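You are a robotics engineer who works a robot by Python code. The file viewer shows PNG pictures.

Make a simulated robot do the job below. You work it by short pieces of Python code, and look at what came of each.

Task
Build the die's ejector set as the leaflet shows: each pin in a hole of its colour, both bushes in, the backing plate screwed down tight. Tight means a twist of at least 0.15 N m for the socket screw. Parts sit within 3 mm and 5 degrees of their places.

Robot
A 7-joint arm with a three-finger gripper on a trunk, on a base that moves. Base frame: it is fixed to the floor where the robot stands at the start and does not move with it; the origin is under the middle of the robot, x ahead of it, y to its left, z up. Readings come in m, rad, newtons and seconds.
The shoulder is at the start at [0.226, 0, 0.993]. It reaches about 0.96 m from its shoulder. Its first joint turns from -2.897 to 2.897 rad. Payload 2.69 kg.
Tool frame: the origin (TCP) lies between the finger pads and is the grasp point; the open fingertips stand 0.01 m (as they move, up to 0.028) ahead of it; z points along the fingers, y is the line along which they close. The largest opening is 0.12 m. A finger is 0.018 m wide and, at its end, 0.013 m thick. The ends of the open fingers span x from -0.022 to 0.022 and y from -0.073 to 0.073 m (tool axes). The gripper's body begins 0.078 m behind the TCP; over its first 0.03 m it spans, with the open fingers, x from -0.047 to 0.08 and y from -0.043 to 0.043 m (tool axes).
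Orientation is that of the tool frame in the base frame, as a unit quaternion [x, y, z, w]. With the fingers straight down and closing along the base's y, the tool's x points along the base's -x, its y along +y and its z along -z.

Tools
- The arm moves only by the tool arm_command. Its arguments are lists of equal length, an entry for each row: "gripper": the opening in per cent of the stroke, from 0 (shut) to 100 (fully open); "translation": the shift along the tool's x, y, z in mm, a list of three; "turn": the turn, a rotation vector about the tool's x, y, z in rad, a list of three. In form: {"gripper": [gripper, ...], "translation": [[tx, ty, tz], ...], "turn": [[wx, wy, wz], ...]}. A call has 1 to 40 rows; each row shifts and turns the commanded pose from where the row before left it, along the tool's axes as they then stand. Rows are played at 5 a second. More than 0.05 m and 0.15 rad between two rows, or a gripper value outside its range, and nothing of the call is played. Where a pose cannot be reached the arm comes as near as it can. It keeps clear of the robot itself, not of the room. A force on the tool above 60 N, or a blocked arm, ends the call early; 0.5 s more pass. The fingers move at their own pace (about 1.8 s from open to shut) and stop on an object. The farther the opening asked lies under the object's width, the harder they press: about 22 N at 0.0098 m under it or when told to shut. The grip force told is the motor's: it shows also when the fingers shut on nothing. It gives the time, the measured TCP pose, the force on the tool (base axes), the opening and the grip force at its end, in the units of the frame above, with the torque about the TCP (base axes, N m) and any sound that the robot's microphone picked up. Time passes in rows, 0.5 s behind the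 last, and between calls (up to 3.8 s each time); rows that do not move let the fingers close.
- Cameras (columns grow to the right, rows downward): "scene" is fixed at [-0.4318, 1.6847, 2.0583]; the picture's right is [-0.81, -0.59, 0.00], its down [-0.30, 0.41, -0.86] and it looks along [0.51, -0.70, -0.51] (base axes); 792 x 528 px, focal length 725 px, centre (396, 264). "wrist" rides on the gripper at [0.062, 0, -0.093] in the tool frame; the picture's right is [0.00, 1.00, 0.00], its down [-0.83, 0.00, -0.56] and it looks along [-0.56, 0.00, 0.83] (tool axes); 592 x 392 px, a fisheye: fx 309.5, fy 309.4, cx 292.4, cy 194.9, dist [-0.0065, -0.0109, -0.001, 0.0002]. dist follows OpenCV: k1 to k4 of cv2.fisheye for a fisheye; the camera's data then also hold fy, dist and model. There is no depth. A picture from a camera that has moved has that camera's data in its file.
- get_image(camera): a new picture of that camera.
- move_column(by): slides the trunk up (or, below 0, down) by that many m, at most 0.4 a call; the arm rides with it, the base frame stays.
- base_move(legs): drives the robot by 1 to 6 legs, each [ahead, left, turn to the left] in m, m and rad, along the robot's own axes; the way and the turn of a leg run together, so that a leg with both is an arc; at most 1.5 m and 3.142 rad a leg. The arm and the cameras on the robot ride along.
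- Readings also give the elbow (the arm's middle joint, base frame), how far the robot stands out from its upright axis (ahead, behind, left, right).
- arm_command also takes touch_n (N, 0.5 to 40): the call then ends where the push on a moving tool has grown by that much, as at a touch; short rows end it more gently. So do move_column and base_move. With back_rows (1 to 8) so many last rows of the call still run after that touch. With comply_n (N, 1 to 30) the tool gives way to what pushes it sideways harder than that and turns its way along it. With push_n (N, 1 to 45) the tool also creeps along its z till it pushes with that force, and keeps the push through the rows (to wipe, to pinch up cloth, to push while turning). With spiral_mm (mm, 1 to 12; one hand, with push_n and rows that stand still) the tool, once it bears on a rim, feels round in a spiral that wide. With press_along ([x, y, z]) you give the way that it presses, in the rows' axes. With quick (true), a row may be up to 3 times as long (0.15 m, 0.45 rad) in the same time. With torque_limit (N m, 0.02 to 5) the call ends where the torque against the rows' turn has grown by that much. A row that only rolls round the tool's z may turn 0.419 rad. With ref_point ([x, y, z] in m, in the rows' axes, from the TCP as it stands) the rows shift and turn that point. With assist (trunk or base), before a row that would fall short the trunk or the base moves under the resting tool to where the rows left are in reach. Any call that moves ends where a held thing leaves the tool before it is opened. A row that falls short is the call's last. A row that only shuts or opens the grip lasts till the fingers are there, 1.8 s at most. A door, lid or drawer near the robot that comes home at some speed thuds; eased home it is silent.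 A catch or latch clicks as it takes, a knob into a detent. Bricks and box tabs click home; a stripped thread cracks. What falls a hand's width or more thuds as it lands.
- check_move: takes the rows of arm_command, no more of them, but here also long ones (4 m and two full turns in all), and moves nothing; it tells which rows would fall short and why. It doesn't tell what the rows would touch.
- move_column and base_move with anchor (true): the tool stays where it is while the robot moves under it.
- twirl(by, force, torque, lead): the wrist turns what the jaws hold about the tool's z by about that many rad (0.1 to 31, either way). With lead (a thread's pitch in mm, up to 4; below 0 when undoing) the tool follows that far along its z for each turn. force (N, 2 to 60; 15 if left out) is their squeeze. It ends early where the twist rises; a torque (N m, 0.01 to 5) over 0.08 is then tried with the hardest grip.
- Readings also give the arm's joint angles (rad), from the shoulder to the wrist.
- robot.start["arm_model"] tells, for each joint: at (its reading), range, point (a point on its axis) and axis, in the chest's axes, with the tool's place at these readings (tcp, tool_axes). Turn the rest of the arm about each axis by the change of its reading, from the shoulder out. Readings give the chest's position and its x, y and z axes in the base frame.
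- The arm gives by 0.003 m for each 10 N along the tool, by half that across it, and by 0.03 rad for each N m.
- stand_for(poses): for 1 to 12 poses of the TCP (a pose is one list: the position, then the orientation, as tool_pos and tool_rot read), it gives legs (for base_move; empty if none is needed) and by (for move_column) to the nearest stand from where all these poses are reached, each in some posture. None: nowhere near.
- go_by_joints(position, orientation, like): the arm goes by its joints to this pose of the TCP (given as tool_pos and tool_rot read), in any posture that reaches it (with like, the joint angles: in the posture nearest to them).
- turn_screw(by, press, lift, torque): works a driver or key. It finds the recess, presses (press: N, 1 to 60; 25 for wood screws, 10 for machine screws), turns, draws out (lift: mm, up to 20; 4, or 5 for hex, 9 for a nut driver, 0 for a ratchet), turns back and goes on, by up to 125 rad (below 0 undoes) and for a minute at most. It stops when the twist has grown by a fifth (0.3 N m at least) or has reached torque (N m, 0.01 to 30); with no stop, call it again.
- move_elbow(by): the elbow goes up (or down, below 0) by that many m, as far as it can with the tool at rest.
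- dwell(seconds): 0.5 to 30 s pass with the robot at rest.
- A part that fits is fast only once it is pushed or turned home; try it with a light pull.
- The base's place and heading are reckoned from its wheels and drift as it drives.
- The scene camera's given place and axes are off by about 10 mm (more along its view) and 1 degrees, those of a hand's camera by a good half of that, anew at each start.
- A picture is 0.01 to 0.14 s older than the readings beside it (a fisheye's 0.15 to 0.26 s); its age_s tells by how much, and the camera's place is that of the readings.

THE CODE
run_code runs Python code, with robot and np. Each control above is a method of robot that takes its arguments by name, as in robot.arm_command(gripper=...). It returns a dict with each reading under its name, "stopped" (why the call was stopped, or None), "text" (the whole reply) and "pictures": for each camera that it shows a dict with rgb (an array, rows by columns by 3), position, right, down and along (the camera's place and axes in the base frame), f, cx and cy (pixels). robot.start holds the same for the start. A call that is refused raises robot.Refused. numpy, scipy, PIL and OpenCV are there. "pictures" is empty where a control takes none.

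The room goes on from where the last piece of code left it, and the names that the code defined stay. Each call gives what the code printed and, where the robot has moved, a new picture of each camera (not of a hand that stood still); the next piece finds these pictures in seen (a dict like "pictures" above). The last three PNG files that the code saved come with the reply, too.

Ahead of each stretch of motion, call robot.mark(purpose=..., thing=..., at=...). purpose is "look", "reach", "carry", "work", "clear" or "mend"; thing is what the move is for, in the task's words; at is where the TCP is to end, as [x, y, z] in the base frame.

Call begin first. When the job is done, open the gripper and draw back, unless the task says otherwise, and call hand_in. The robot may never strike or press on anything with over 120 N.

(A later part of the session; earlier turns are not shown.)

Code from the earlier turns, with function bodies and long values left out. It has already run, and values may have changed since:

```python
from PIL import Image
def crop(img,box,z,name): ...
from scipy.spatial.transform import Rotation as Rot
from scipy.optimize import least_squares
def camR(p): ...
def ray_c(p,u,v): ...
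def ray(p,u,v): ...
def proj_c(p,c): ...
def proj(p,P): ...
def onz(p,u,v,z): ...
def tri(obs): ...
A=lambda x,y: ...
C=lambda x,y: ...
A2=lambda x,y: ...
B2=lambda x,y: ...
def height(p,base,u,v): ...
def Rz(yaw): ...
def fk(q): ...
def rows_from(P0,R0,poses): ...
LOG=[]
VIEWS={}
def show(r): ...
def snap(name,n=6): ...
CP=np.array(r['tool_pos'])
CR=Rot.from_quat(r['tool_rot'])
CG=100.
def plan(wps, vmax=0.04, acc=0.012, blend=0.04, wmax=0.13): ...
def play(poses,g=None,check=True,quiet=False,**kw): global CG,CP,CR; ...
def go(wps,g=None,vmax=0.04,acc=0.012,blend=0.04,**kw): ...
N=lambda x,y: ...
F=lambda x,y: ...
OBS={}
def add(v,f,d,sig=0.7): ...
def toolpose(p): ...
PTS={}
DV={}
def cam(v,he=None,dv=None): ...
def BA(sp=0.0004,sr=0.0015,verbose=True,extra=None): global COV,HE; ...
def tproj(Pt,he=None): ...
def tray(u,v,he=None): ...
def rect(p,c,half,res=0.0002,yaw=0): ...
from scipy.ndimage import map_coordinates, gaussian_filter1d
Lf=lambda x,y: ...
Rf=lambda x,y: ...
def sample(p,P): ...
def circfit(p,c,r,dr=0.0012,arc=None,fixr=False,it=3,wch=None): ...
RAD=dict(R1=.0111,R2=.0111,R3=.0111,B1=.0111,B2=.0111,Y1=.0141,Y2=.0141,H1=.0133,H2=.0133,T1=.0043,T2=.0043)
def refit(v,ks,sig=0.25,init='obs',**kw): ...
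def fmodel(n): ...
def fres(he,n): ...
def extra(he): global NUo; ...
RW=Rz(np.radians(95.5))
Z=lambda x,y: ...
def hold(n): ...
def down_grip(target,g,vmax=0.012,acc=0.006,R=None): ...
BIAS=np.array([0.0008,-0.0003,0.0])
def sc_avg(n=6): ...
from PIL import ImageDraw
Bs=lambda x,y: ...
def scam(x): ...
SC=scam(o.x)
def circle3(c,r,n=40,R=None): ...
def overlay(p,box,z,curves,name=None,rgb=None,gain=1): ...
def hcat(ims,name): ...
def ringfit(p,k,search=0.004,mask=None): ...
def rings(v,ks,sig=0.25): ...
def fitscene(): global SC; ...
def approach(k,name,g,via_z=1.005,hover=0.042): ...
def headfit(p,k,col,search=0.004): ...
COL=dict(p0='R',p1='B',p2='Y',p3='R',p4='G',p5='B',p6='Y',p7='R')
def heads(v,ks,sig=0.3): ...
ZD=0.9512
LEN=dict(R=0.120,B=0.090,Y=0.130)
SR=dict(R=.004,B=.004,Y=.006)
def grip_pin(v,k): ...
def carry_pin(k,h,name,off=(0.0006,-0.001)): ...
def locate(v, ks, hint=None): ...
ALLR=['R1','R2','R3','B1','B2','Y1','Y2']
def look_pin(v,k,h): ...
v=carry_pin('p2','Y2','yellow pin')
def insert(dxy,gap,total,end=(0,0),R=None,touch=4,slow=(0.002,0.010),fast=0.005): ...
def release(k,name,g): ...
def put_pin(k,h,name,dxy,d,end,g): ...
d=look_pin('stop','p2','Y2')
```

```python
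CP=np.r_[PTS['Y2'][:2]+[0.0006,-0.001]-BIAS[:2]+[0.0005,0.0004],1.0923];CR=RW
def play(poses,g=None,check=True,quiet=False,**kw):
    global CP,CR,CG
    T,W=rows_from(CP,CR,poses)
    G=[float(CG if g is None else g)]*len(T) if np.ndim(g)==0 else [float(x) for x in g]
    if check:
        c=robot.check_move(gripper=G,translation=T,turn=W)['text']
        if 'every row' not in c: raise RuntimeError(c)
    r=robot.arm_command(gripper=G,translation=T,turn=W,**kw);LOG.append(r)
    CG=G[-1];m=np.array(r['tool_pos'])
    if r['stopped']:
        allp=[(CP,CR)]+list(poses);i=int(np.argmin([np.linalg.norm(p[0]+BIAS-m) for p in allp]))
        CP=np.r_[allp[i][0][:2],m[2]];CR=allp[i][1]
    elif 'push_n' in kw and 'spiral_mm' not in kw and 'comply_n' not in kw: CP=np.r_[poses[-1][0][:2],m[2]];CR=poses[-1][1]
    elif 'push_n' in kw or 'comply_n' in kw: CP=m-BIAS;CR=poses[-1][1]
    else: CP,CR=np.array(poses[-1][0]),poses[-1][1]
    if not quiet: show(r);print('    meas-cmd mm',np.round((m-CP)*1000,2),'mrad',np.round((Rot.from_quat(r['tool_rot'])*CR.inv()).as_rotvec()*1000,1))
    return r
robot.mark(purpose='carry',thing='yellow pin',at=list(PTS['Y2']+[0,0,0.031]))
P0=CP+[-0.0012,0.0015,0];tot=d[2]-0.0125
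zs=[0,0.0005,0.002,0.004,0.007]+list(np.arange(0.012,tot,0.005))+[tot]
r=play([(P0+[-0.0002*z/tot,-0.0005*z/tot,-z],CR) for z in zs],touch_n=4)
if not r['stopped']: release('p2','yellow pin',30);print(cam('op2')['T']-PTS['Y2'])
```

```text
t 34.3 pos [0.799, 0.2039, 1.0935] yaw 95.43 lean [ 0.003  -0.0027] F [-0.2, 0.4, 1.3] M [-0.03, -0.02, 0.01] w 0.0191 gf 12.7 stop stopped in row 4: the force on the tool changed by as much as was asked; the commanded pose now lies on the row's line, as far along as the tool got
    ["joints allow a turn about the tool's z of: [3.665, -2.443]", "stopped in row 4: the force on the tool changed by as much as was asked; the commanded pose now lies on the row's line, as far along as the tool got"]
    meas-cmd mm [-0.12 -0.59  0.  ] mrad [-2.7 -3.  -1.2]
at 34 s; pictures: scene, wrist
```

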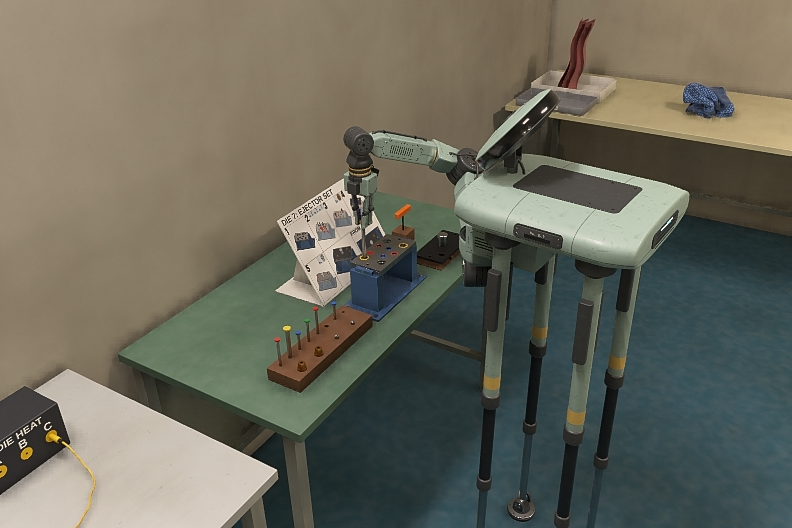

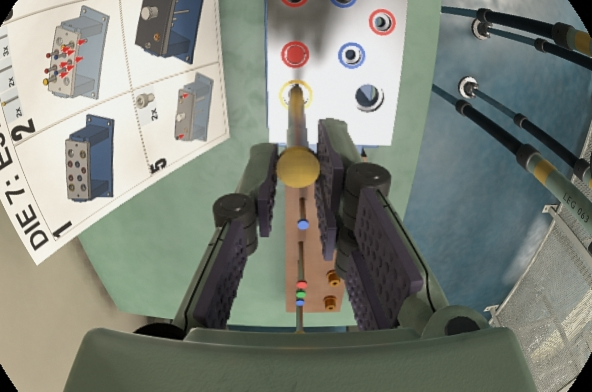

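```python
snap('stop2');d=look_pin('stop2','p2','Y2')
print(cam('stop2')['T'],VIEWS['stop2']['_t'])
p=locate('o0',ALLR)
ims=[]
for dz in (0.005,0.006,0.007):
    c,r_,e=circfit(p,PTS['Y2']-[0,0,dz],0.006,dr=0.0015);print(dz,c-PTS['Y2'],r_,e)
    c,r_,e=circfit(p,PTS['R1']-[0,0,dz],0.0042,dr=0.0012);print('   R1',c-PTS['R1'],r_,e)
overlay(p,(270,190,326,236),18,[(circle3(PTS['Y2'],RAD['Y2']),'lime')],'b.png')
```

```text
stop2 cam in tool [ 0.0615  0.0002 -0.0916] [-0.4652 -0.4628  1.5163] spread [0. 0. 0.]
stop2 ['R1', 'B2'] dv [ 0.7  -0.53 -0.3  -0.34 -1.09  1.34] res [-0.08 -0.04  0.06  0.02]
head in tool [-0.0001  0.0003  0.019 ] r 0.010237300394652976 head-hole [-0.0008  0.0004  0.1227] axis [ 0.003  -0.0015 -1.    ]
mm per shown px 0.07143502066549055
[0.7995 0.2037 1.0929] [0.7988 0.2042 1.0932]
o0 ['R1', 'R2', 'B1', 'Y2'] dv [-0.06  0.26 -0.77  0.52  0.45  1.33] res [-0.04  0.11 -0.04 -0.12 -0.06  0.02  0.17 -0.  ]
0.005 [ 0.0001 -0.001  -0.005 ] 0.006191480466556766 0.08327275913120985
   R1 [ 0.0006 -0.0003 -0.005 ] 0.004324048822496152 0.06536503620785394
0.006 [ 0.     -0.0003 -0.006 ] 0.006228928434857288 0.07873985270822649
   R1 [ 0.0001 -0.0001 -0.006 ] 0.004355695241513193 0.06835363387137698
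0.007 [-0.0001  0.0005 -0.007 ] 0.0062789021996287305 0.07205217356388849
   R1 [-0.0004  0.0002 -0.007 ] 0.004395672492586062 0.09033345800336326
at 34 s; pictures: a.png, b.png
```

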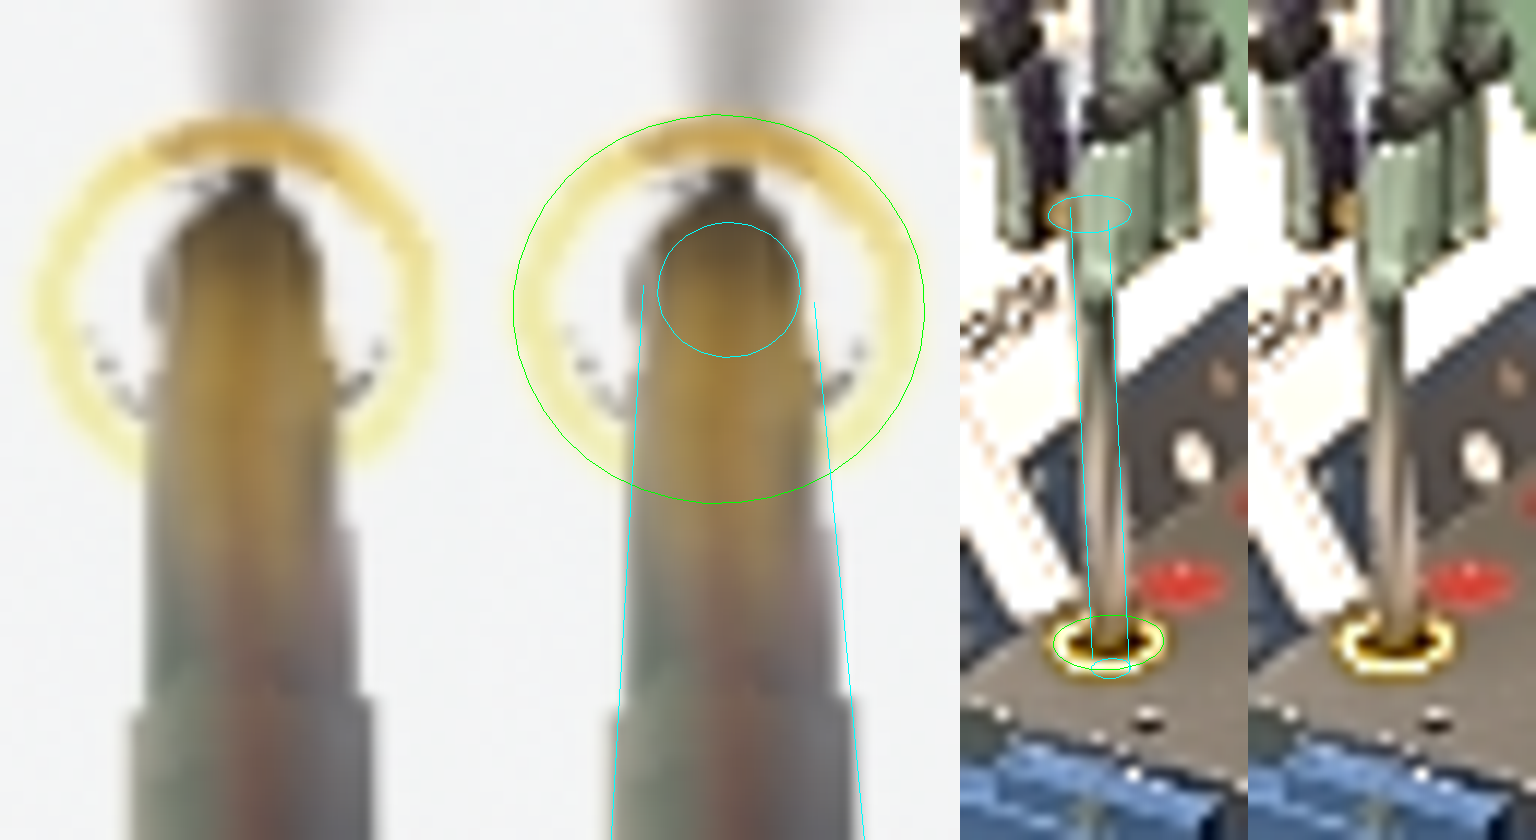

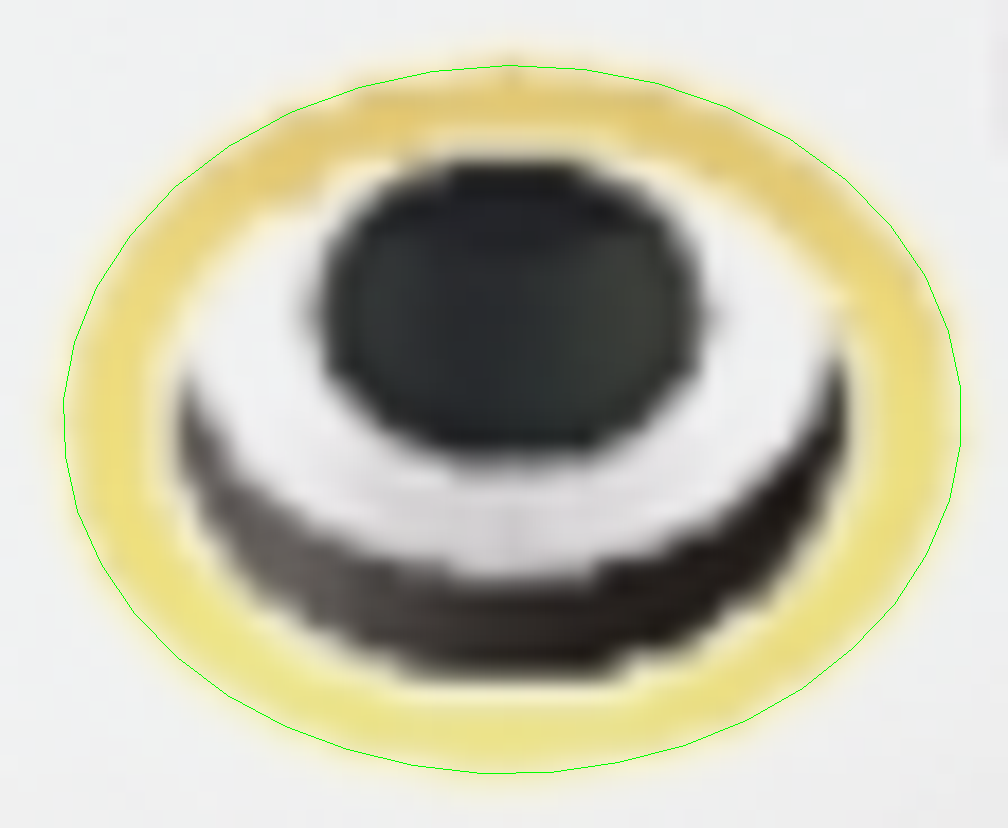

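```python
robot.mark(purpose='work',thing='yellow pin into its hole',at=list(PTS['Y2']+[0,0,0.031]))
r=play(hold(3),push_n=6,spiral_mm=2)
print(r['text'])
snap('sp');d=look_pin('sp','p2','Y2')
```

```text
t 51.2 pos [0.8002, 0.204, 1.0883] yaw 96.65 lean [-0.003   0.0027] F [0.3, -0.4, 5.8] M [0.04, 0.01, -0.01] w 0.0181 gf 12.0 stop None
    ['mean force: [-0.03, 0.23, 4.65]', "joints allow a turn about the tool's z of: [3.665, -2.443]", 'the tool went since the first touch: [0.0011, 0.0004, -0.0043]']
    meas-cmd mm [ 0.8 -0.3  0. ] mrad [ 2.7  3.  20. ]
t: 51.2
tool_pos: [0.8002, 0.204, 1.0883]
tool_rot: [0.747, -0.665, -0.002, 0.0]
contact_force: [0.3, -0.4, 5.8]
mean force: [-0.03, 0.23, 4.65]
moment: [0.04, 0.01, -0.01]
width: 0.0181
grip_force: 12.0
joint angles: [0.911, 1.906, -1.023, 1.843, 2.084, -1.965, -0.552]
elbow: [0.6363, -0.0791, 1.1677]
joints allow a turn about the tool's z of: [3.665, -2.443]
the tool went since the first touch: [0.0011, 0.0004, -0.0043]
trunk travel left (down, up): [-0.61, 0.003]
robot x, y, heading: [0.179, 0.1639, 0.003]
stands out: [0.669, 0.306, 0.306, 0.315]
chest position: [0.3052, 0.1662, 1.0331]
chest axes: [[1.0, 0.0038, 0.0004], [-0.0038, 1.0, 0.0], [-0.0004, 0.0, 1.0]]
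sp cam in tool [ 0.0609 -0.0007 -0.0928] [-0.4638 -0.4632  1.5151] spread [0. 0. 0.]
sp ['R1', 'B2'] dv [-0.33  0.31  0.12 -0.18  0.77 -3.04] res [ 0.19  0.17 -0.18 -0.16]
head in tool [-0.0012  0.0004  0.019 ] r 0.010025769159050447 head-hole [-0.0005  0.0028  0.1185] axis [-0.004   0.0038 -1.    ]
mm per shown px 0.07145790515607968
at 51 s; pictures: scene, wrist, a.png
```

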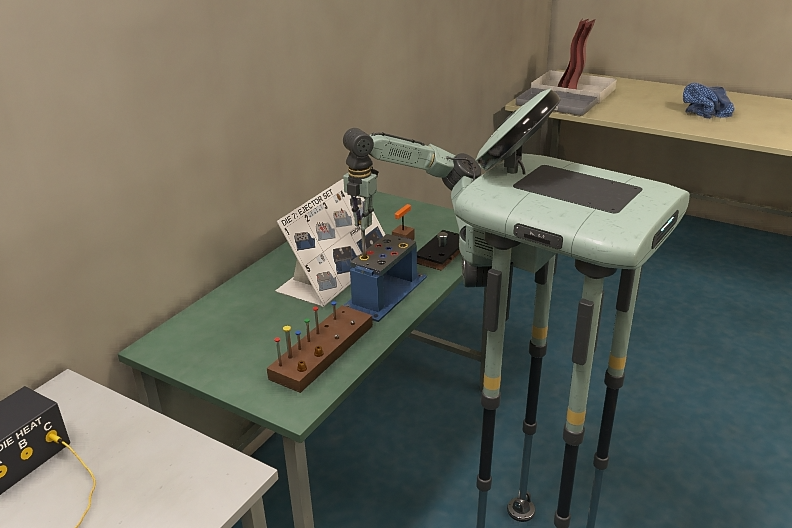

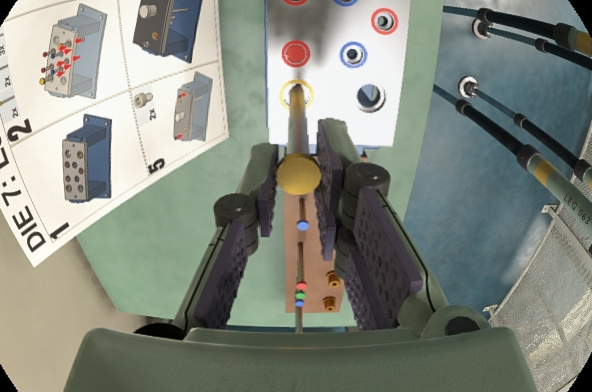

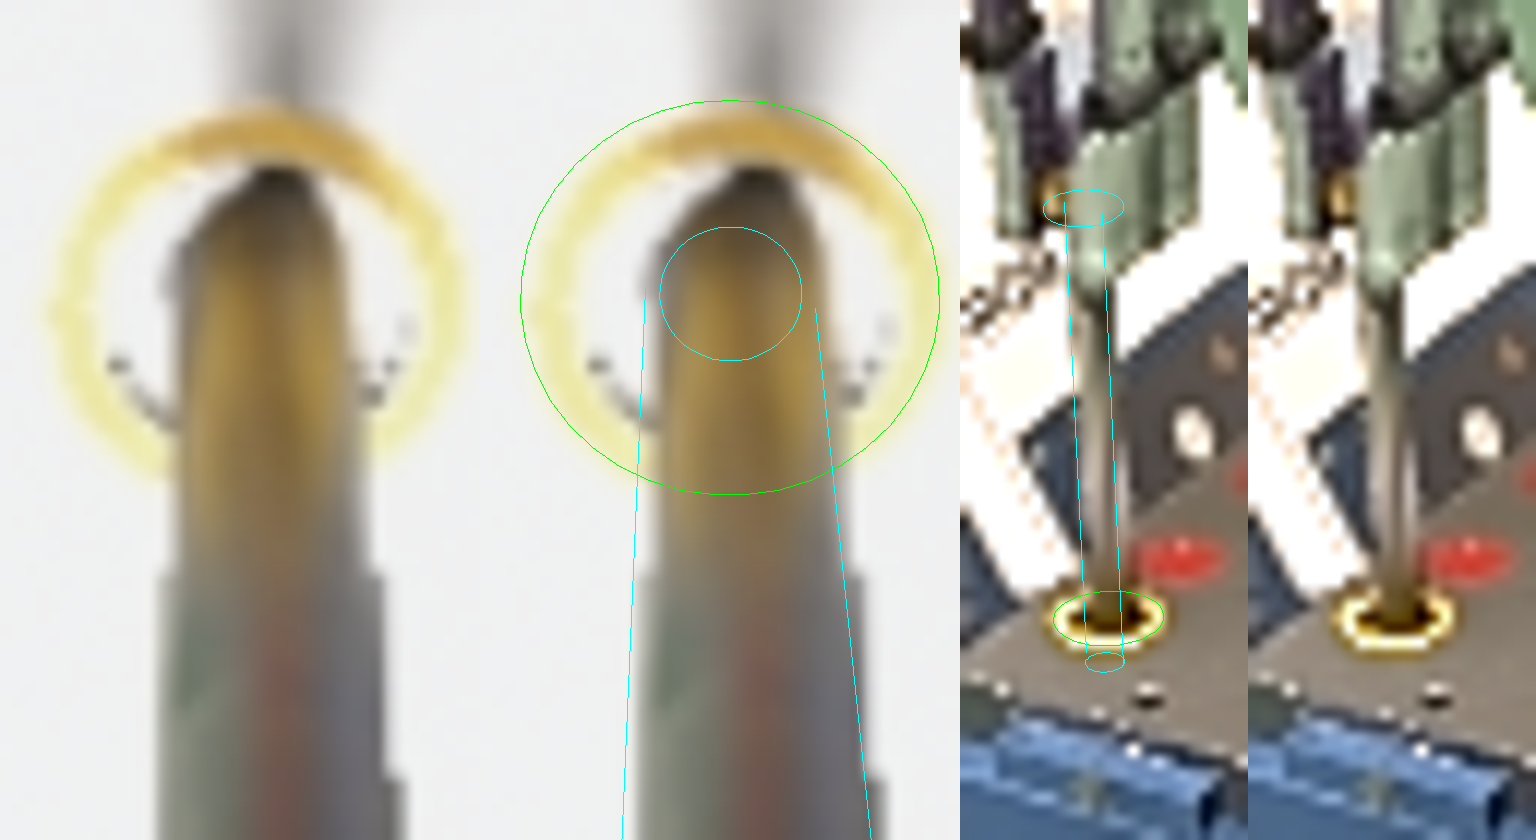

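```python
robot.mark(purpose='mend',thing='yellow pin',at=list(CP+[0,0,0.005]))
CR=Rz(np.radians(96.65))
r=go([(CP+[0.0005,0,0.005],CR)],vmax=0.003,acc=0.003)
snap('sp2',10);d=look_pin('sp2','p2','Y2')
ims=[]
for v in ('hp2','stop','stop2','sp','sp2'):
    p=cam(v);ims.append(overlay(p,(283,76,313,116),10,[(circle3(PTS['Y2'],RAD['Y2']),'lime'),(circle3(PTS['Y2']-[0,0,.0063],.00625),'red')]))
hcat(ims,'b.png')
hcat([overlay(cam(v),(270,135,330,205),5,[]) for v in ('hp2','stop','stop2','sp','sp2')],'c.png')
```

```text
t 52.0 pos [0.802, 0.2054, 1.0912] yaw 95.84 lean [-0.0016  0.0042] F [-0.3, 0.3, 0.1] M [-0.05, 0.02, 0.02] w 0.0181 gf 11.7 stop None
    ["joints allow a turn about the tool's z of: [3.665, -2.443]"]
    meas-cmd mm [ 2.1  1.1 -2.1] mrad [  4.2   1.7 -14.2]
sp2 cam in tool [ 0.0637 -0.0015 -0.0924] [-0.4625 -0.4585  1.519 ] spread [0. 0. 0.]
sp2 ['R1', 'B2', 'Y2'] dv [-0.7  -0.57 -1.37 -0.31  0.49  0.76] res [-0.06  0.01 -0.04  0.04  0.13 -0.07]
head in tool [-0.0004  0.0003  0.019 ] r 0.009460684767529457 head-hole [0.0016 0.0011 0.1196] axis [-0.0037  0.003  -1.    ]
mm per shown px 0.07141290586855613
at 52 s; pictures: scene, wrist, a.png, b.png, c.png
```

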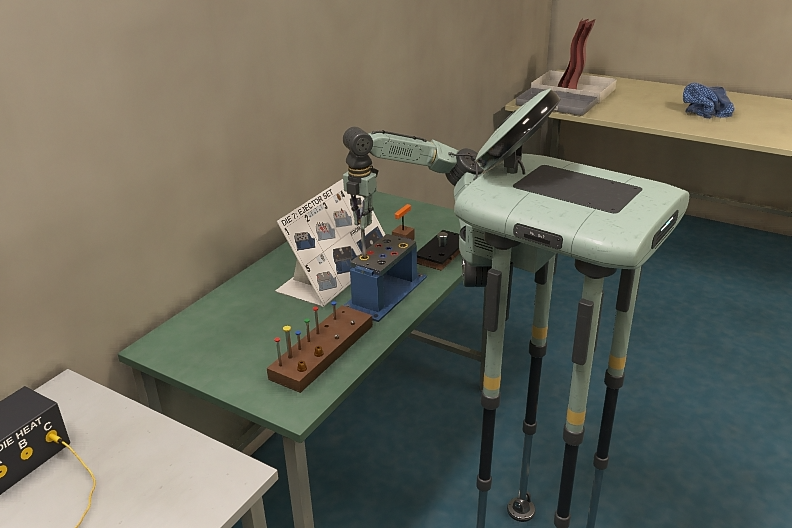

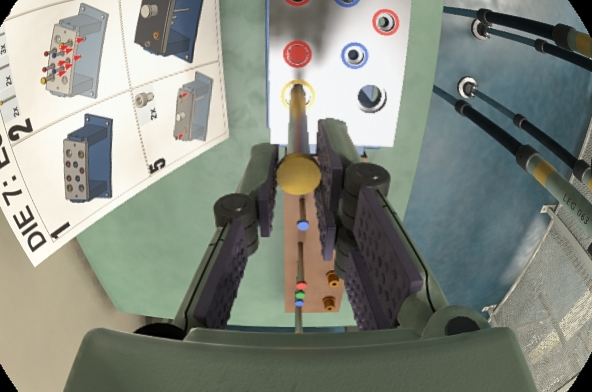

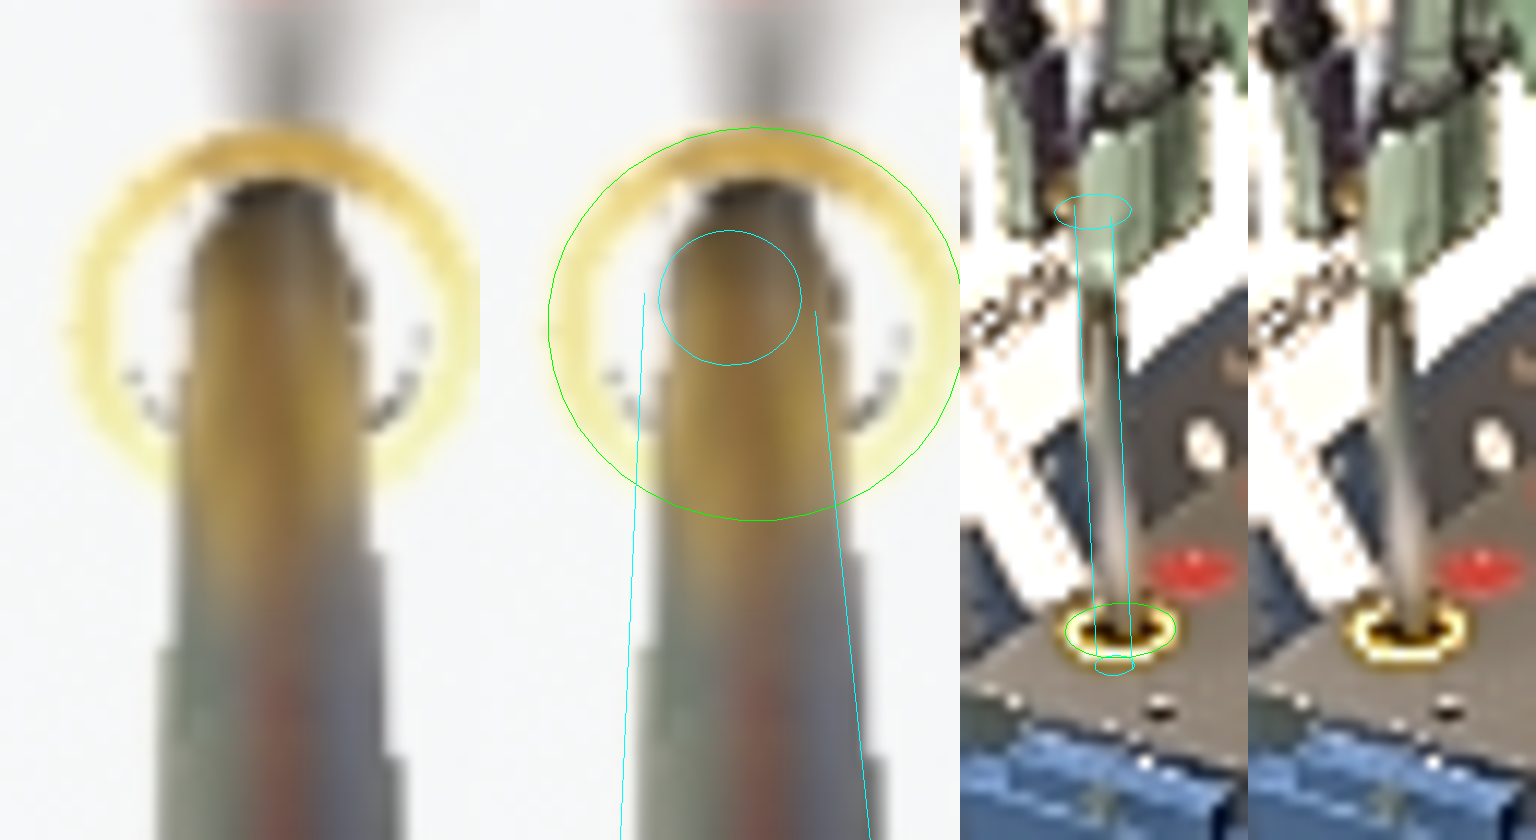

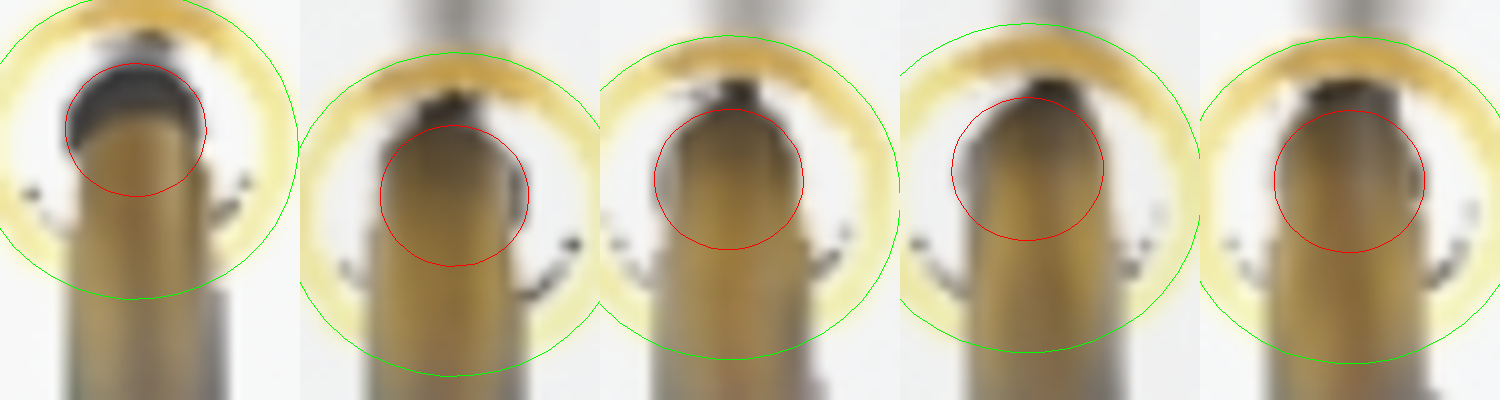

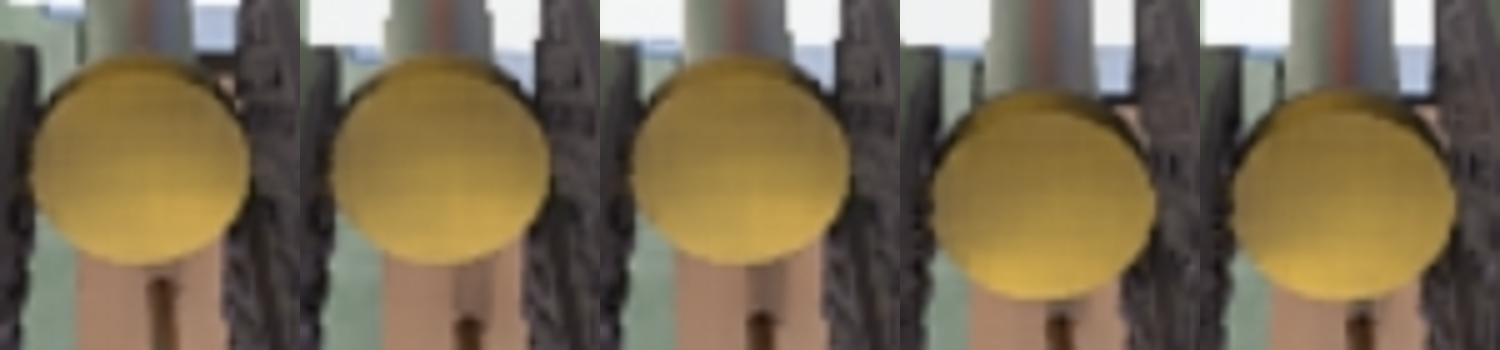

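```python
for v in ['h0','i0','o0','hp2','stop','stop2','sp','sp2']:
    p=cam(v);t,Rt=toolpose(VIEWS[v]);L=p['T'][2]-ZD;Q=[0,0,0.148 if L>0.1 else 0.03]
    a=p['T']+p['R'].apply(Q);b=t+Rt.apply(Q);c=VIEWS[v]['tp']+Rt.apply(Q)
    tf,Rf_,_=fk(VIEWS[v]['q'])
    print(v,'vis',np.round(a*1000,1),'cam-vis',np.round((b-a)*1000,1),'read-vis',np.round((c-a)*1000,1),'lean',np.round(Rt.apply([0,0,1])[:2]*1000,1),'q',VIEWS[v]['q'])
print(VIEWS['sp2']['position'],VIEWS['sp2']['right'],LOG[-1]['pictures']['wrist']['position'])
```

```text
h0 vis [805.5 171.8 951.8] cam-vis [-0.7 -1.9  1.3] read-vis [-0.3 -2.1  0.8] lean [0.1 1.9] q [ 1.011  1.957 -1.033  1.808  2.112 -1.95  -0.649]
i0 vis [804.8 167.7 954. ] cam-vis [-0.5 -0.2 -0.4] read-vis [ 0.3 -0.5 -1.3] lean [-0.4  3.1] q [ 1.084  1.847 -1.223  2.037  1.977 -1.737 -0.625]
o0 vis [804.6 167.5 952.3] cam-vis [-0.4 -0.1  1.2] read-vis [ 0.4 -0.5  0.4] lean [-0.6  3.1] q [ 1.084  1.847 -1.223  2.035  1.977 -1.737 -0.625]
hp2 vis [800.6 203.5 961.5] cam-vis [-0.9 -2.2 -0.7] read-vis [-1.2 -2.2 -0.1] lean [-0.1 -1. ] q [ 0.911  1.943 -1.004  1.799  2.105 -1.988 -0.546]
stop vis [802.2 202.3 944.4] cam-vis [-1.7  1.3 -0.1] read-vis [ 0.1 -0.7 -0.1] lean [ 1.4 -0.3] q [ 0.949  1.974 -1.058  1.833  2.122 -1.911 -0.572]
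stop2 vis [799.9 203.4 944.9] cam-vis [-1.2  1.1 -0. ] read-vis [-0.8  0.5  0.6] lean [0.9 0.4] q [ 0.949  1.972 -1.054  1.84   2.126 -1.913 -0.565]
sp vis [799.5 205.5 940.7] cam-vis [0.6 0.5 0.1] read-vis [ 0.1 -0.7 -0.4] lean [-3.6  5.4] q [ 0.911  1.906 -1.023  1.843  2.084 -1.965 -0.552]
sp2 vis [801.5 204.3 941.7] cam-vis [ 1.3 -0.5  1.3] read-vis [-0.2  1.4  1.5] lean [-4.8  2.4] q [ 0.944  1.967 -1.058  1.833  2.122 -1.913 -0.576]
Traceback (most recent call last):
  File "code30", line 7, in <module>
    print(VIEWS['sp2']['position'],VIEWS['sp2']['right'],LOG[-1]['pictures']['wrist']['position'])
                                                         ~~~~~~~~~~~~~~~~~~~^^^^^^^^^
KeyError: 'wrist'
at 52 s; pictures: none, as the robot has not moved
```

```python
r=play([(CP+[0,0.0007,-0.0005],CR),(CP+[0,0.0014,-0.001],CR)])
snap('sp3',10);locate('sp3',ALLR)
def strip(vs,h,name='b.png',z=14,box=(280,74,316,120)):
    hcat([overlay(cam(v),box,z,[(circle3(PTS[h],RAD[h]),'lime'),(circle3(PTS[h]-[0,0,.0063],.00625 if h[0]=='Y' else .0043),'red')]) for v in vs],name)
    for v in vs:
        p=cam(v);print(v,np.round((p['T']+p['R'].apply([0,0,0.148])-PTS[h])*1000,2))
strip(['stop2','sp2','sp3'],'Y2')
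```

```text
t 52.8 pos [0.8009, 0.2062, 1.0909] yaw 95.84 lean [-0.0016  0.0042] F [0.2, -0.8, -1.0] M [0.01, 0.0, 0.02] w 0.0181 gf 11.8 stop None
    ["joints allow a turn about the tool's z of: [3.665, -2.443]"]
    meas-cmd mm [ 1.   0.5 -1.4] mrad [  4.2   1.7 -14.2]
sp3 cam in tool [ 0.0618 -0.0016 -0.0919] [-0.4637 -0.4604  1.5179] spread [0. 0. 0.]
sp3 ['R1', 'B2', 'Y2'] dv [ 0.51 -0.97 -0.38 -0.89 -0.81  2.  ] res [-0.01 -0.1  -0.06  0.07  0.07 -0.01]
stop2 [-0.09  0.14 -6.28]
sp2 [ 1.49  1.03 -9.41]
sp3 [ 1.78  2.55 -8.91]
at 53 s; pictures: scene, wrist, b.png
```

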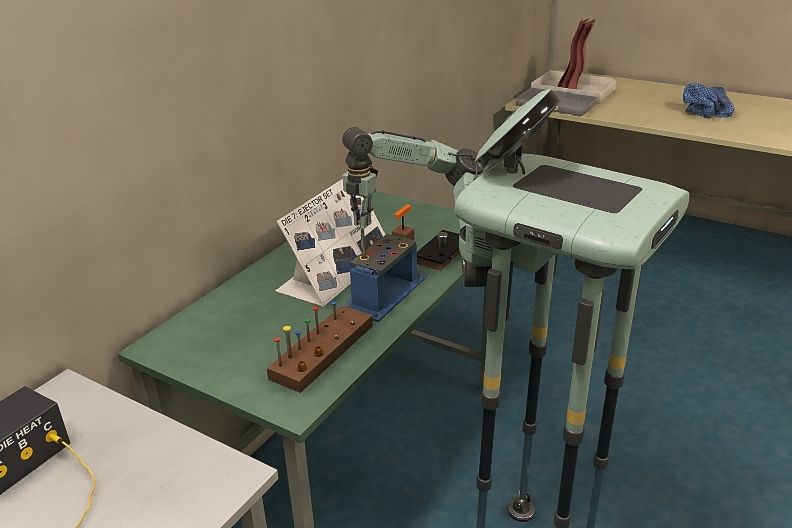

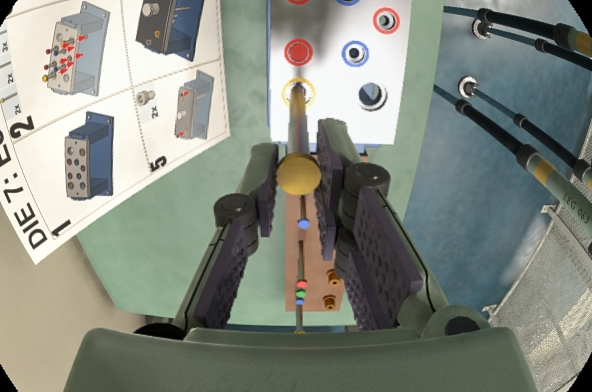

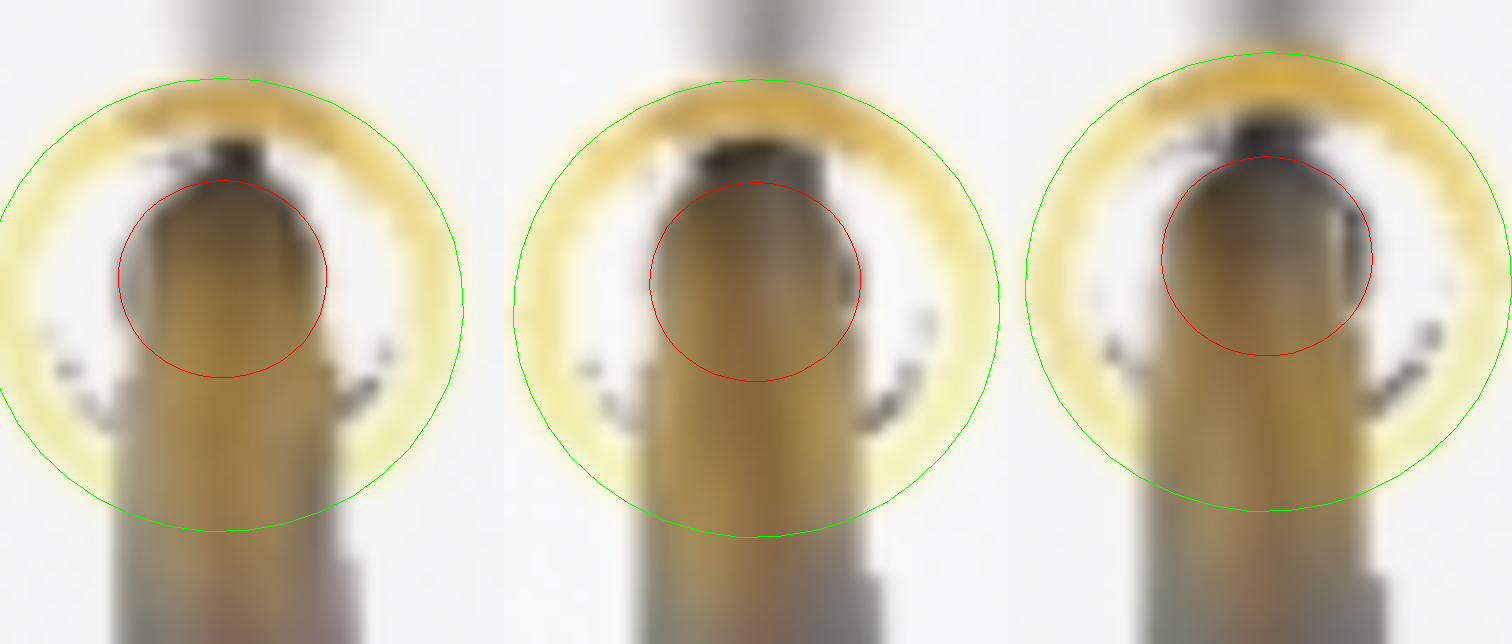

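```python
robot.mark(purpose='carry',thing='yellow pin',at=list(PTS['Y2']+[0,0,0.031]))
P0=CP+[-0.0006,0.0002,0];tot=cam('sp3')['T'][2]-(ZD+0.0315)
zs=[0.0003,0.001,0.002,0.003,0.0045,0.007]+list(np.arange(0.012,tot,0.005))+[tot]
r=play([(P0+[-0.0006*z/tot,-0.0022*z/tot,-z],CR) for z in zs],touch_n=4)
snap('sp4',10);locate('sp4',ALLR)
if r['stopped']: strip(['sp3','sp4'],'Y2')
```

```text
t 58.5 pos [0.8021, 0.2037, 0.9837] yaw 95.84 lean [-0.0016  0.0042] F [-0.2, -0.4, -0.5] M [0.01, 0.06, 0.06] w 0.0181 gf 11.5 stop None
    ["joints allow a turn about the tool's z of: [3.665, -2.443]"]
    meas-cmd mm [ 3.4   0.   -1.08] mrad [  4.2   1.7 -14.2]
sp4 cam in tool [ 0.0621  0.0016 -0.0909] [-0.464 -0.461  1.519] spread [0. 0. 0.]
sp4 ['R1', 'B2'] dv [-0.01  0.29  1.36 -0.19  0.34  1.16] res [ 0.01 -0.11 -0.    0.12]
at 58 s; pictures: scene, wrist
```

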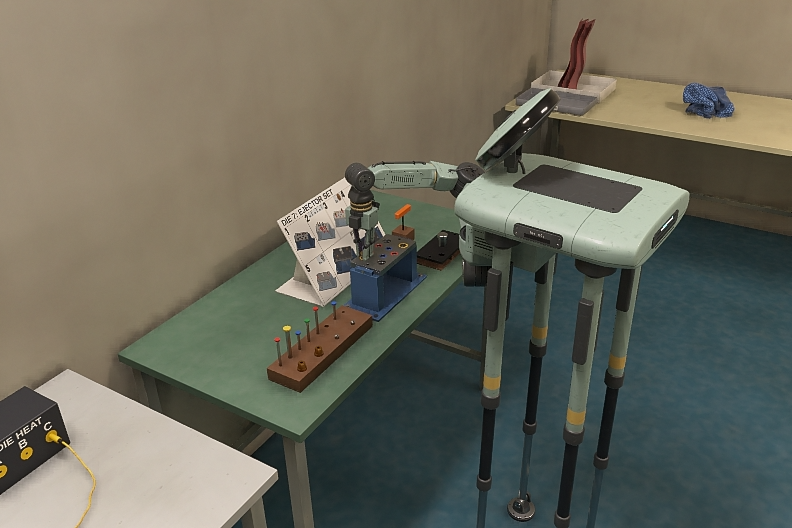

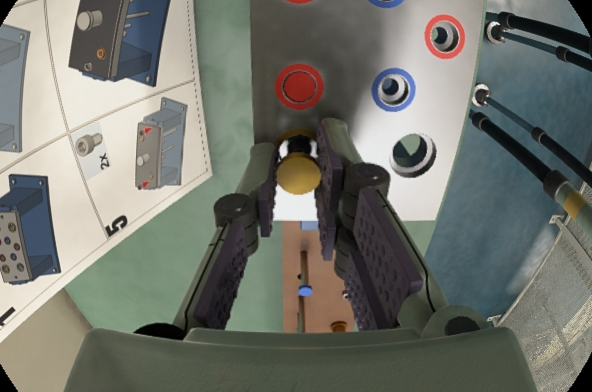

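```python
release('p2','yellow pin',28)
p=cam('op2');print('TCP-hole',p['T']-PTS['Y2'])
def resync(vs):
    global CP,CR
    CP=np.mean([VIEWS[v]['_t'] for v in vs]+[cam(vs[-1])['T']],0)-BIAS
    CR=Rot.concatenate([toolpose(VIEWS[v])[1] for v in vs]+[Rot.from_quat(VIEWS[v]['tr']) for v in vs]).mean()
resync(['sp4','op2']);print(CP,CR.apply([0,0,1]))
v=approach('p1','blue pin',24)
cur=heads(v,['p1','p3','p4']);overlay(cam(v),(196,60,396,340),4,cur,'a.png')
p=cam(v);c=onz(p,*OBS[(v,'p1')][0],PTS['p1'][2]);print('head-TCP',c-p['T'])
```

```text
t 59.2 pos [0.8021, 0.2037, 0.9836] yaw 95.84 lean [-0.0016  0.0042] F [0.0, -0.2, -1.1] M [-0.03, -0.03, 0.02] w 0.0341 gf 0.1 stop None
    ['mean force: [-0.22, -0.2, -0.27]', "joints allow a turn about the tool's z of: [3.665, -2.443]"]
    meas-cmd mm [ 3.4   0.   -1.18] mrad [  4.2   1.7 -14.2]
op2 cam in tool [ 0.0621  0.0016 -0.091 ] [-0.464  -0.4611  1.5191] spread [0. 0. 0.]
op2 ['R1', 'B2'] dv [ 0.11  0.22  0.24  0.16 -0.05  0.64] res [-0.02 -0.04  0.02  0.04]
true-cmd [ 0.0027  0.0001 -0.0017]
TCP-hole [0.0014 0.0005 0.032 ]
[0.8005 0.2039 0.983 ] [-0.0031  0.0046 -1.    ]
t 61.9 pos [0.7726, 0.3866, 0.9352] yaw 95.27 lean [ 0.0044 -0.004 ] F [-0.2, 0.5, 0.1] M [0.03, -0.01, -0.02] w 0.0288 gf 0.0 stop None
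    ["joints allow a turn about the tool's z of: [3.142, -2.793]"]
    meas-cmd mm [ 1.62  1.31 -0.96] mrad [-4.  -4.4 -4.1]
ap1 cam in tool [ 0.0631  0.0007 -0.0941] [-0.4641 -0.4605  1.5157] spread [0. 0. 0.]
ap1 p1 [-0.53  0.57] r 7.17 e 0.18 m 0.94
ap1 p3 [-0.82  2.17] r 7.30 e 0.13 m 0.93
ap1 p4 [-0.54  0.96] r 7.34 e 0.16 m 0.90
head-TCP [-0.0015 -0.0004 -0.0419]
at 62 s; pictures: scene, wrist, c.png, a.png
```

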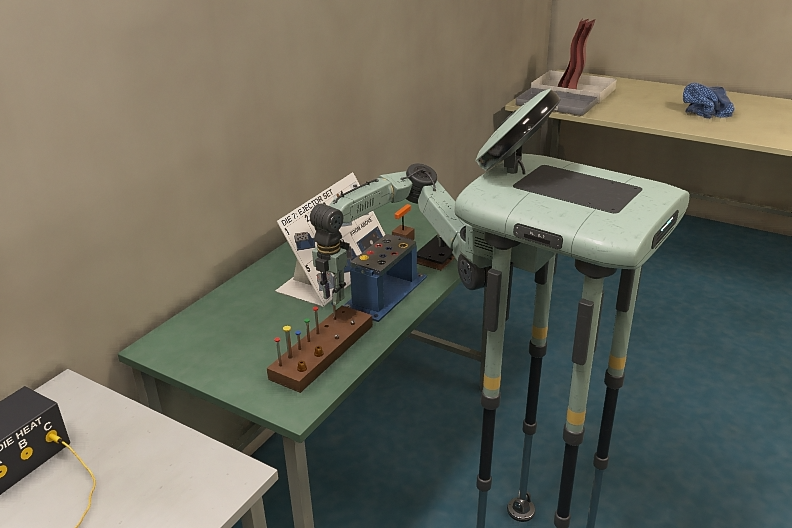

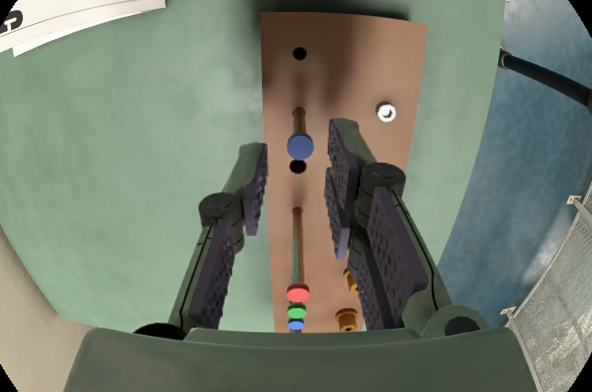

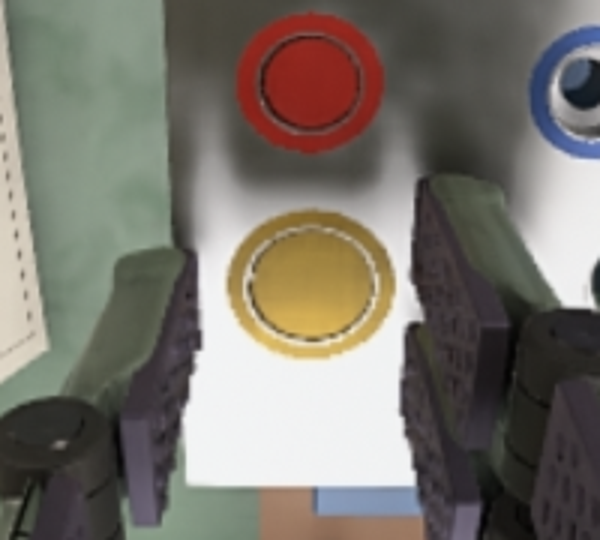

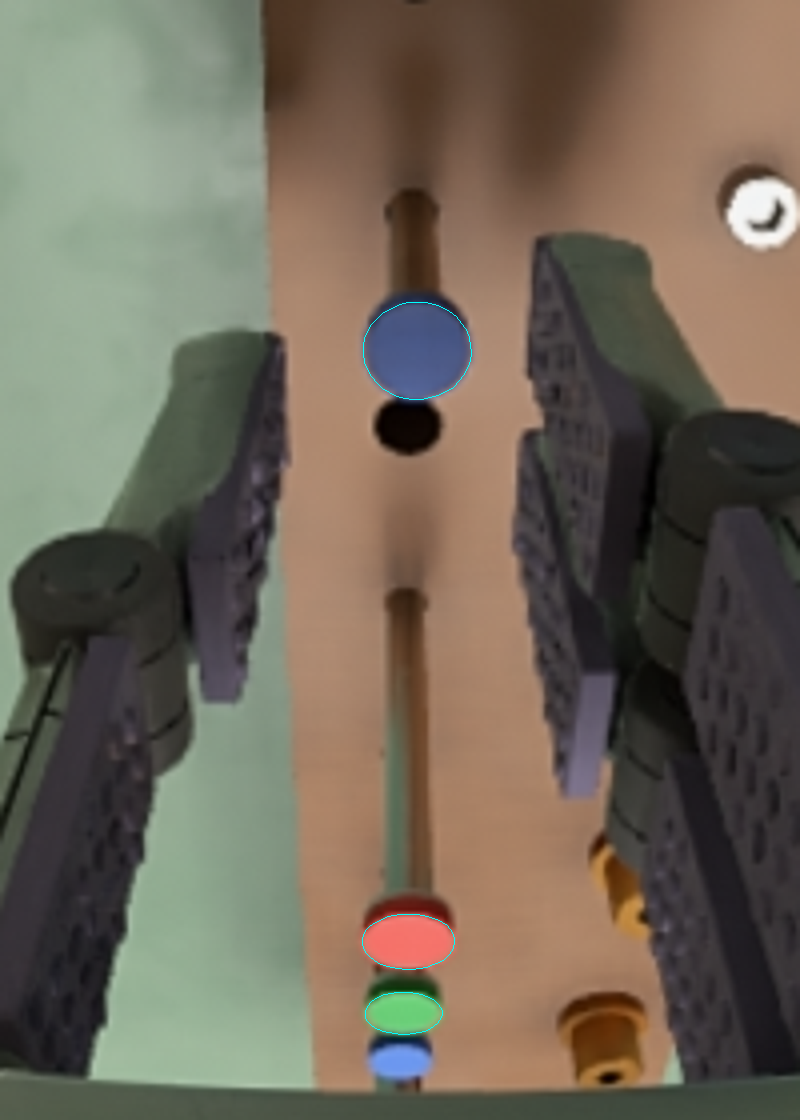

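```python
add('ap1',lambda x,y:(196+x/4-.5,60+y/4-.5),dict(p5=(400,1062)),0.7)
def locate_rack(v):
    ks=[k for vv,k in OBS if vv==v and k in PTS]
    f=lambda d:np.r_[((proj(cam(v,None,d),np.array([PTS[k] for k in ks]))-np.array([OBS[(v,k)][0] for k in ks]))/0.5).ravel(),d[:3]/0.001,d[3:]/0.002]
    DV[v]=least_squares(f,np.zeros(6),x_scale=0.001,loss='soft_l1',f_scale=2).x;print(v,DV[v]*1000)
def grip_pin(v,k):
    p=cam(v);c=onz(p,*OBS[(v,k)][0],PTS[k][2]);d=c-p['T']-[-0.0005,0.0002,-0.019];print('corr',d)
    assert np.abs(d[:2]).max()<0.004
    r=down_grip(CP+d,7 if COL[k]=='Y' else 3)
    assert r['grip_force']>5 and r['width']>(0.017 if COL[k]=='Y' else 0.010)
    snap('g'+k,3)
def carry_pin(k,h,name,off=(0.0,0.0)):
    H=PTS[h];robot.mark(purpose='carry',thing=name,at=list(H+[0,0,0.031]))
    z=ZD+0.019+LEN[COL[k]];E=np.r_[H[:2]+off,z+0.003]-BIAS
    ps=plan([([CP[0],CP[1],z+0.014],RW),(E+[0,0,0.011],RW),(E+[0,0,0.003],RW)],blend=[0.08,0.006],acc=0.009)
    r=play(ps+[(E+[0,0,0.001],RW),(E,RW)])
    print(r['joint angles']);v='h'+k;snap(v,10);return v
def tipview(v,k,h,zt=0.019):
    p=locate(v,ALLR);L=LEN[COL[k]];sr=SR[COL[k]];H=PTS[h]
    hc,rr,e=circfit(p,p['T']+p['R'].apply([0.0,0.0005,zt]),RAD[k]-0.0002);print('head in tool',p['R'].inv().apply(hc-p['T']),'r %.4f'%rr,'head-hole',hc-H,'axis',p['R'].apply([0,0,1]))
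    tip=np.r_[H[:2],hc[2]-L];ey=p['R'].apply([0,1,0]);ex=p['R'].apply([1,0,0])
    res=0.00004;yaw=np.arctan2(ex[1],ex[0]);I=rect(p,tip-ex*0.006,(0.018,0.012),res,yaw)
    im=Image.fromarray(I);im2=im.copy();dr=ImageDraw.Draw(im2)
    def to(P):
        P=np.atleast_2d(P);o=p['position'];Q=o+(P-o)*((tip[2]-o[2])/(P[:,2]-o[2]))[:,None]-(tip-ex*0.006)
        return [((0.012-(q[1]*np.cos(yaw)-q[0]*np.sin(yaw)))/res,(0.018-(q[0]*np.cos(yaw)+q[1]*np.sin(yaw)))/res) for q in Q]
    dr.line(to(circle3(tip,sr)),fill='cyan');dr.line(to(circle3(H,RAD[h])),fill='lime');dr.line(to(circle3(H-[0,0,.0063],sr+0.0003)),fill='red')
    for sg in (1,-1): dr.line(to([tip+sg*sr*ey,hc+sg*sr*ey]),fill='cyan')
    sa=sc_avg();u,w=proj(SC,tip).round().astype(int);b2=(u-12,w-55,u+12,w+15)
    hcat([im,im2,overlay(SC,b2,12,[([tip,hc],'cyan'),(circle3(H,RAD[h]),'lime')],rgb=sa,gain=1.6)],'a.png')
    # shaft centre across, from its two edges
    out=[]
    for f in np.linspace(0.05,0.6,12):
        c=tip+(hc-tip)*f;t=np.linspace(-sr-0.003,sr+0.003,141)
        P=c+t[None,:,None]*ey+np.linspace(-0.002,0.002,5)[:,None,None]*np.array([0,0,1.])
        g=gaussian_filter1d(sample(p,P).mean((0,2)),2,order=1);out.append((t[g[:60].argmin()]+t[81+g[81:].argmax()])/2*1000)
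    print('shaft centre to the right (mm), tip to head',np.round(out,2),' 25 px per mm')
    return hc-H
locate_rack('ap1');grip_pin('ap1','p1');v=carry_pin('p1','B2','blue pin');d=tipview(v,'p1','B2')
```

```text
ap1 [ 0.4912 -0.2088 -0.9248  0.028   0.0179 -0.1466]
corr [-0.001  -0.0011 -0.022 ]
t 63.7 pos [0.7718, 0.3853, 0.9141] yaw 95.27 lean [ 0.0044 -0.004 ] F [-0.4, 0.4, 0.4] M [-0.04, 0.0, -0.01] w 0.0125 gf 16.6 stop None
    ['mean force: [-0.08, 0.02, -0.02]', "joints allow a turn about the tool's z of: [3.142, -2.793]"]
    meas-cmd mm [ 1.8   1.07 -0.09] mrad [-4.  -4.4 -4.1]
gp1 cam in tool [ 0.0637  0.     -0.0918] [-0.4645 -0.4595  1.516 ] spread [0. 0. 0.]
t 67.2 pos [0.7584, 0.1645, 1.063] yaw 95.27 lean [ 0.0044 -0.004 ] F [0.1, -0.1, -0.8] M [0.01, -0.02, 0.03] w 0.0125 gf 16.2 stop None
    ["joints allow a turn about the tool's z of: [0.873, -2.443]"]
    meas-cmd mm [-0.44  0.76 -0.2 ] mrad [-4.  -4.4 -4.1]
[1.117, 1.894, -1.0, 2.026, 2.135, -1.899, -0.56]
hp1 cam in tool [ 0.0631 -0.0014 -0.0917] [-0.4653 -0.4582  1.5158] spread [0. 0. 0.]
hp1 ['R1', 'R2', 'B1', 'B2'] dv [ 0.39 -0.6   1.25 -0.78 -0.6   1.2 ] res [ 0.05 -0.01 -0.08 -0.   -0.03 -0.05  0.06  0.05]
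head in tool [-0.0003  0.0006  0.019 ] r 0.0070 head-hole [-0.0009 -0.      0.0937] axis [ 0.0029 -0.0048 -1.    ]
shaft centre to the right (mm), tip to head [1.95 1.2  0.15 1.15 1.05 0.95 0.85 0.8  0.7  0.65 0.55 0.5 ]  25 px per mm
at 67 s; pictures: scene, wrist, a.png
```

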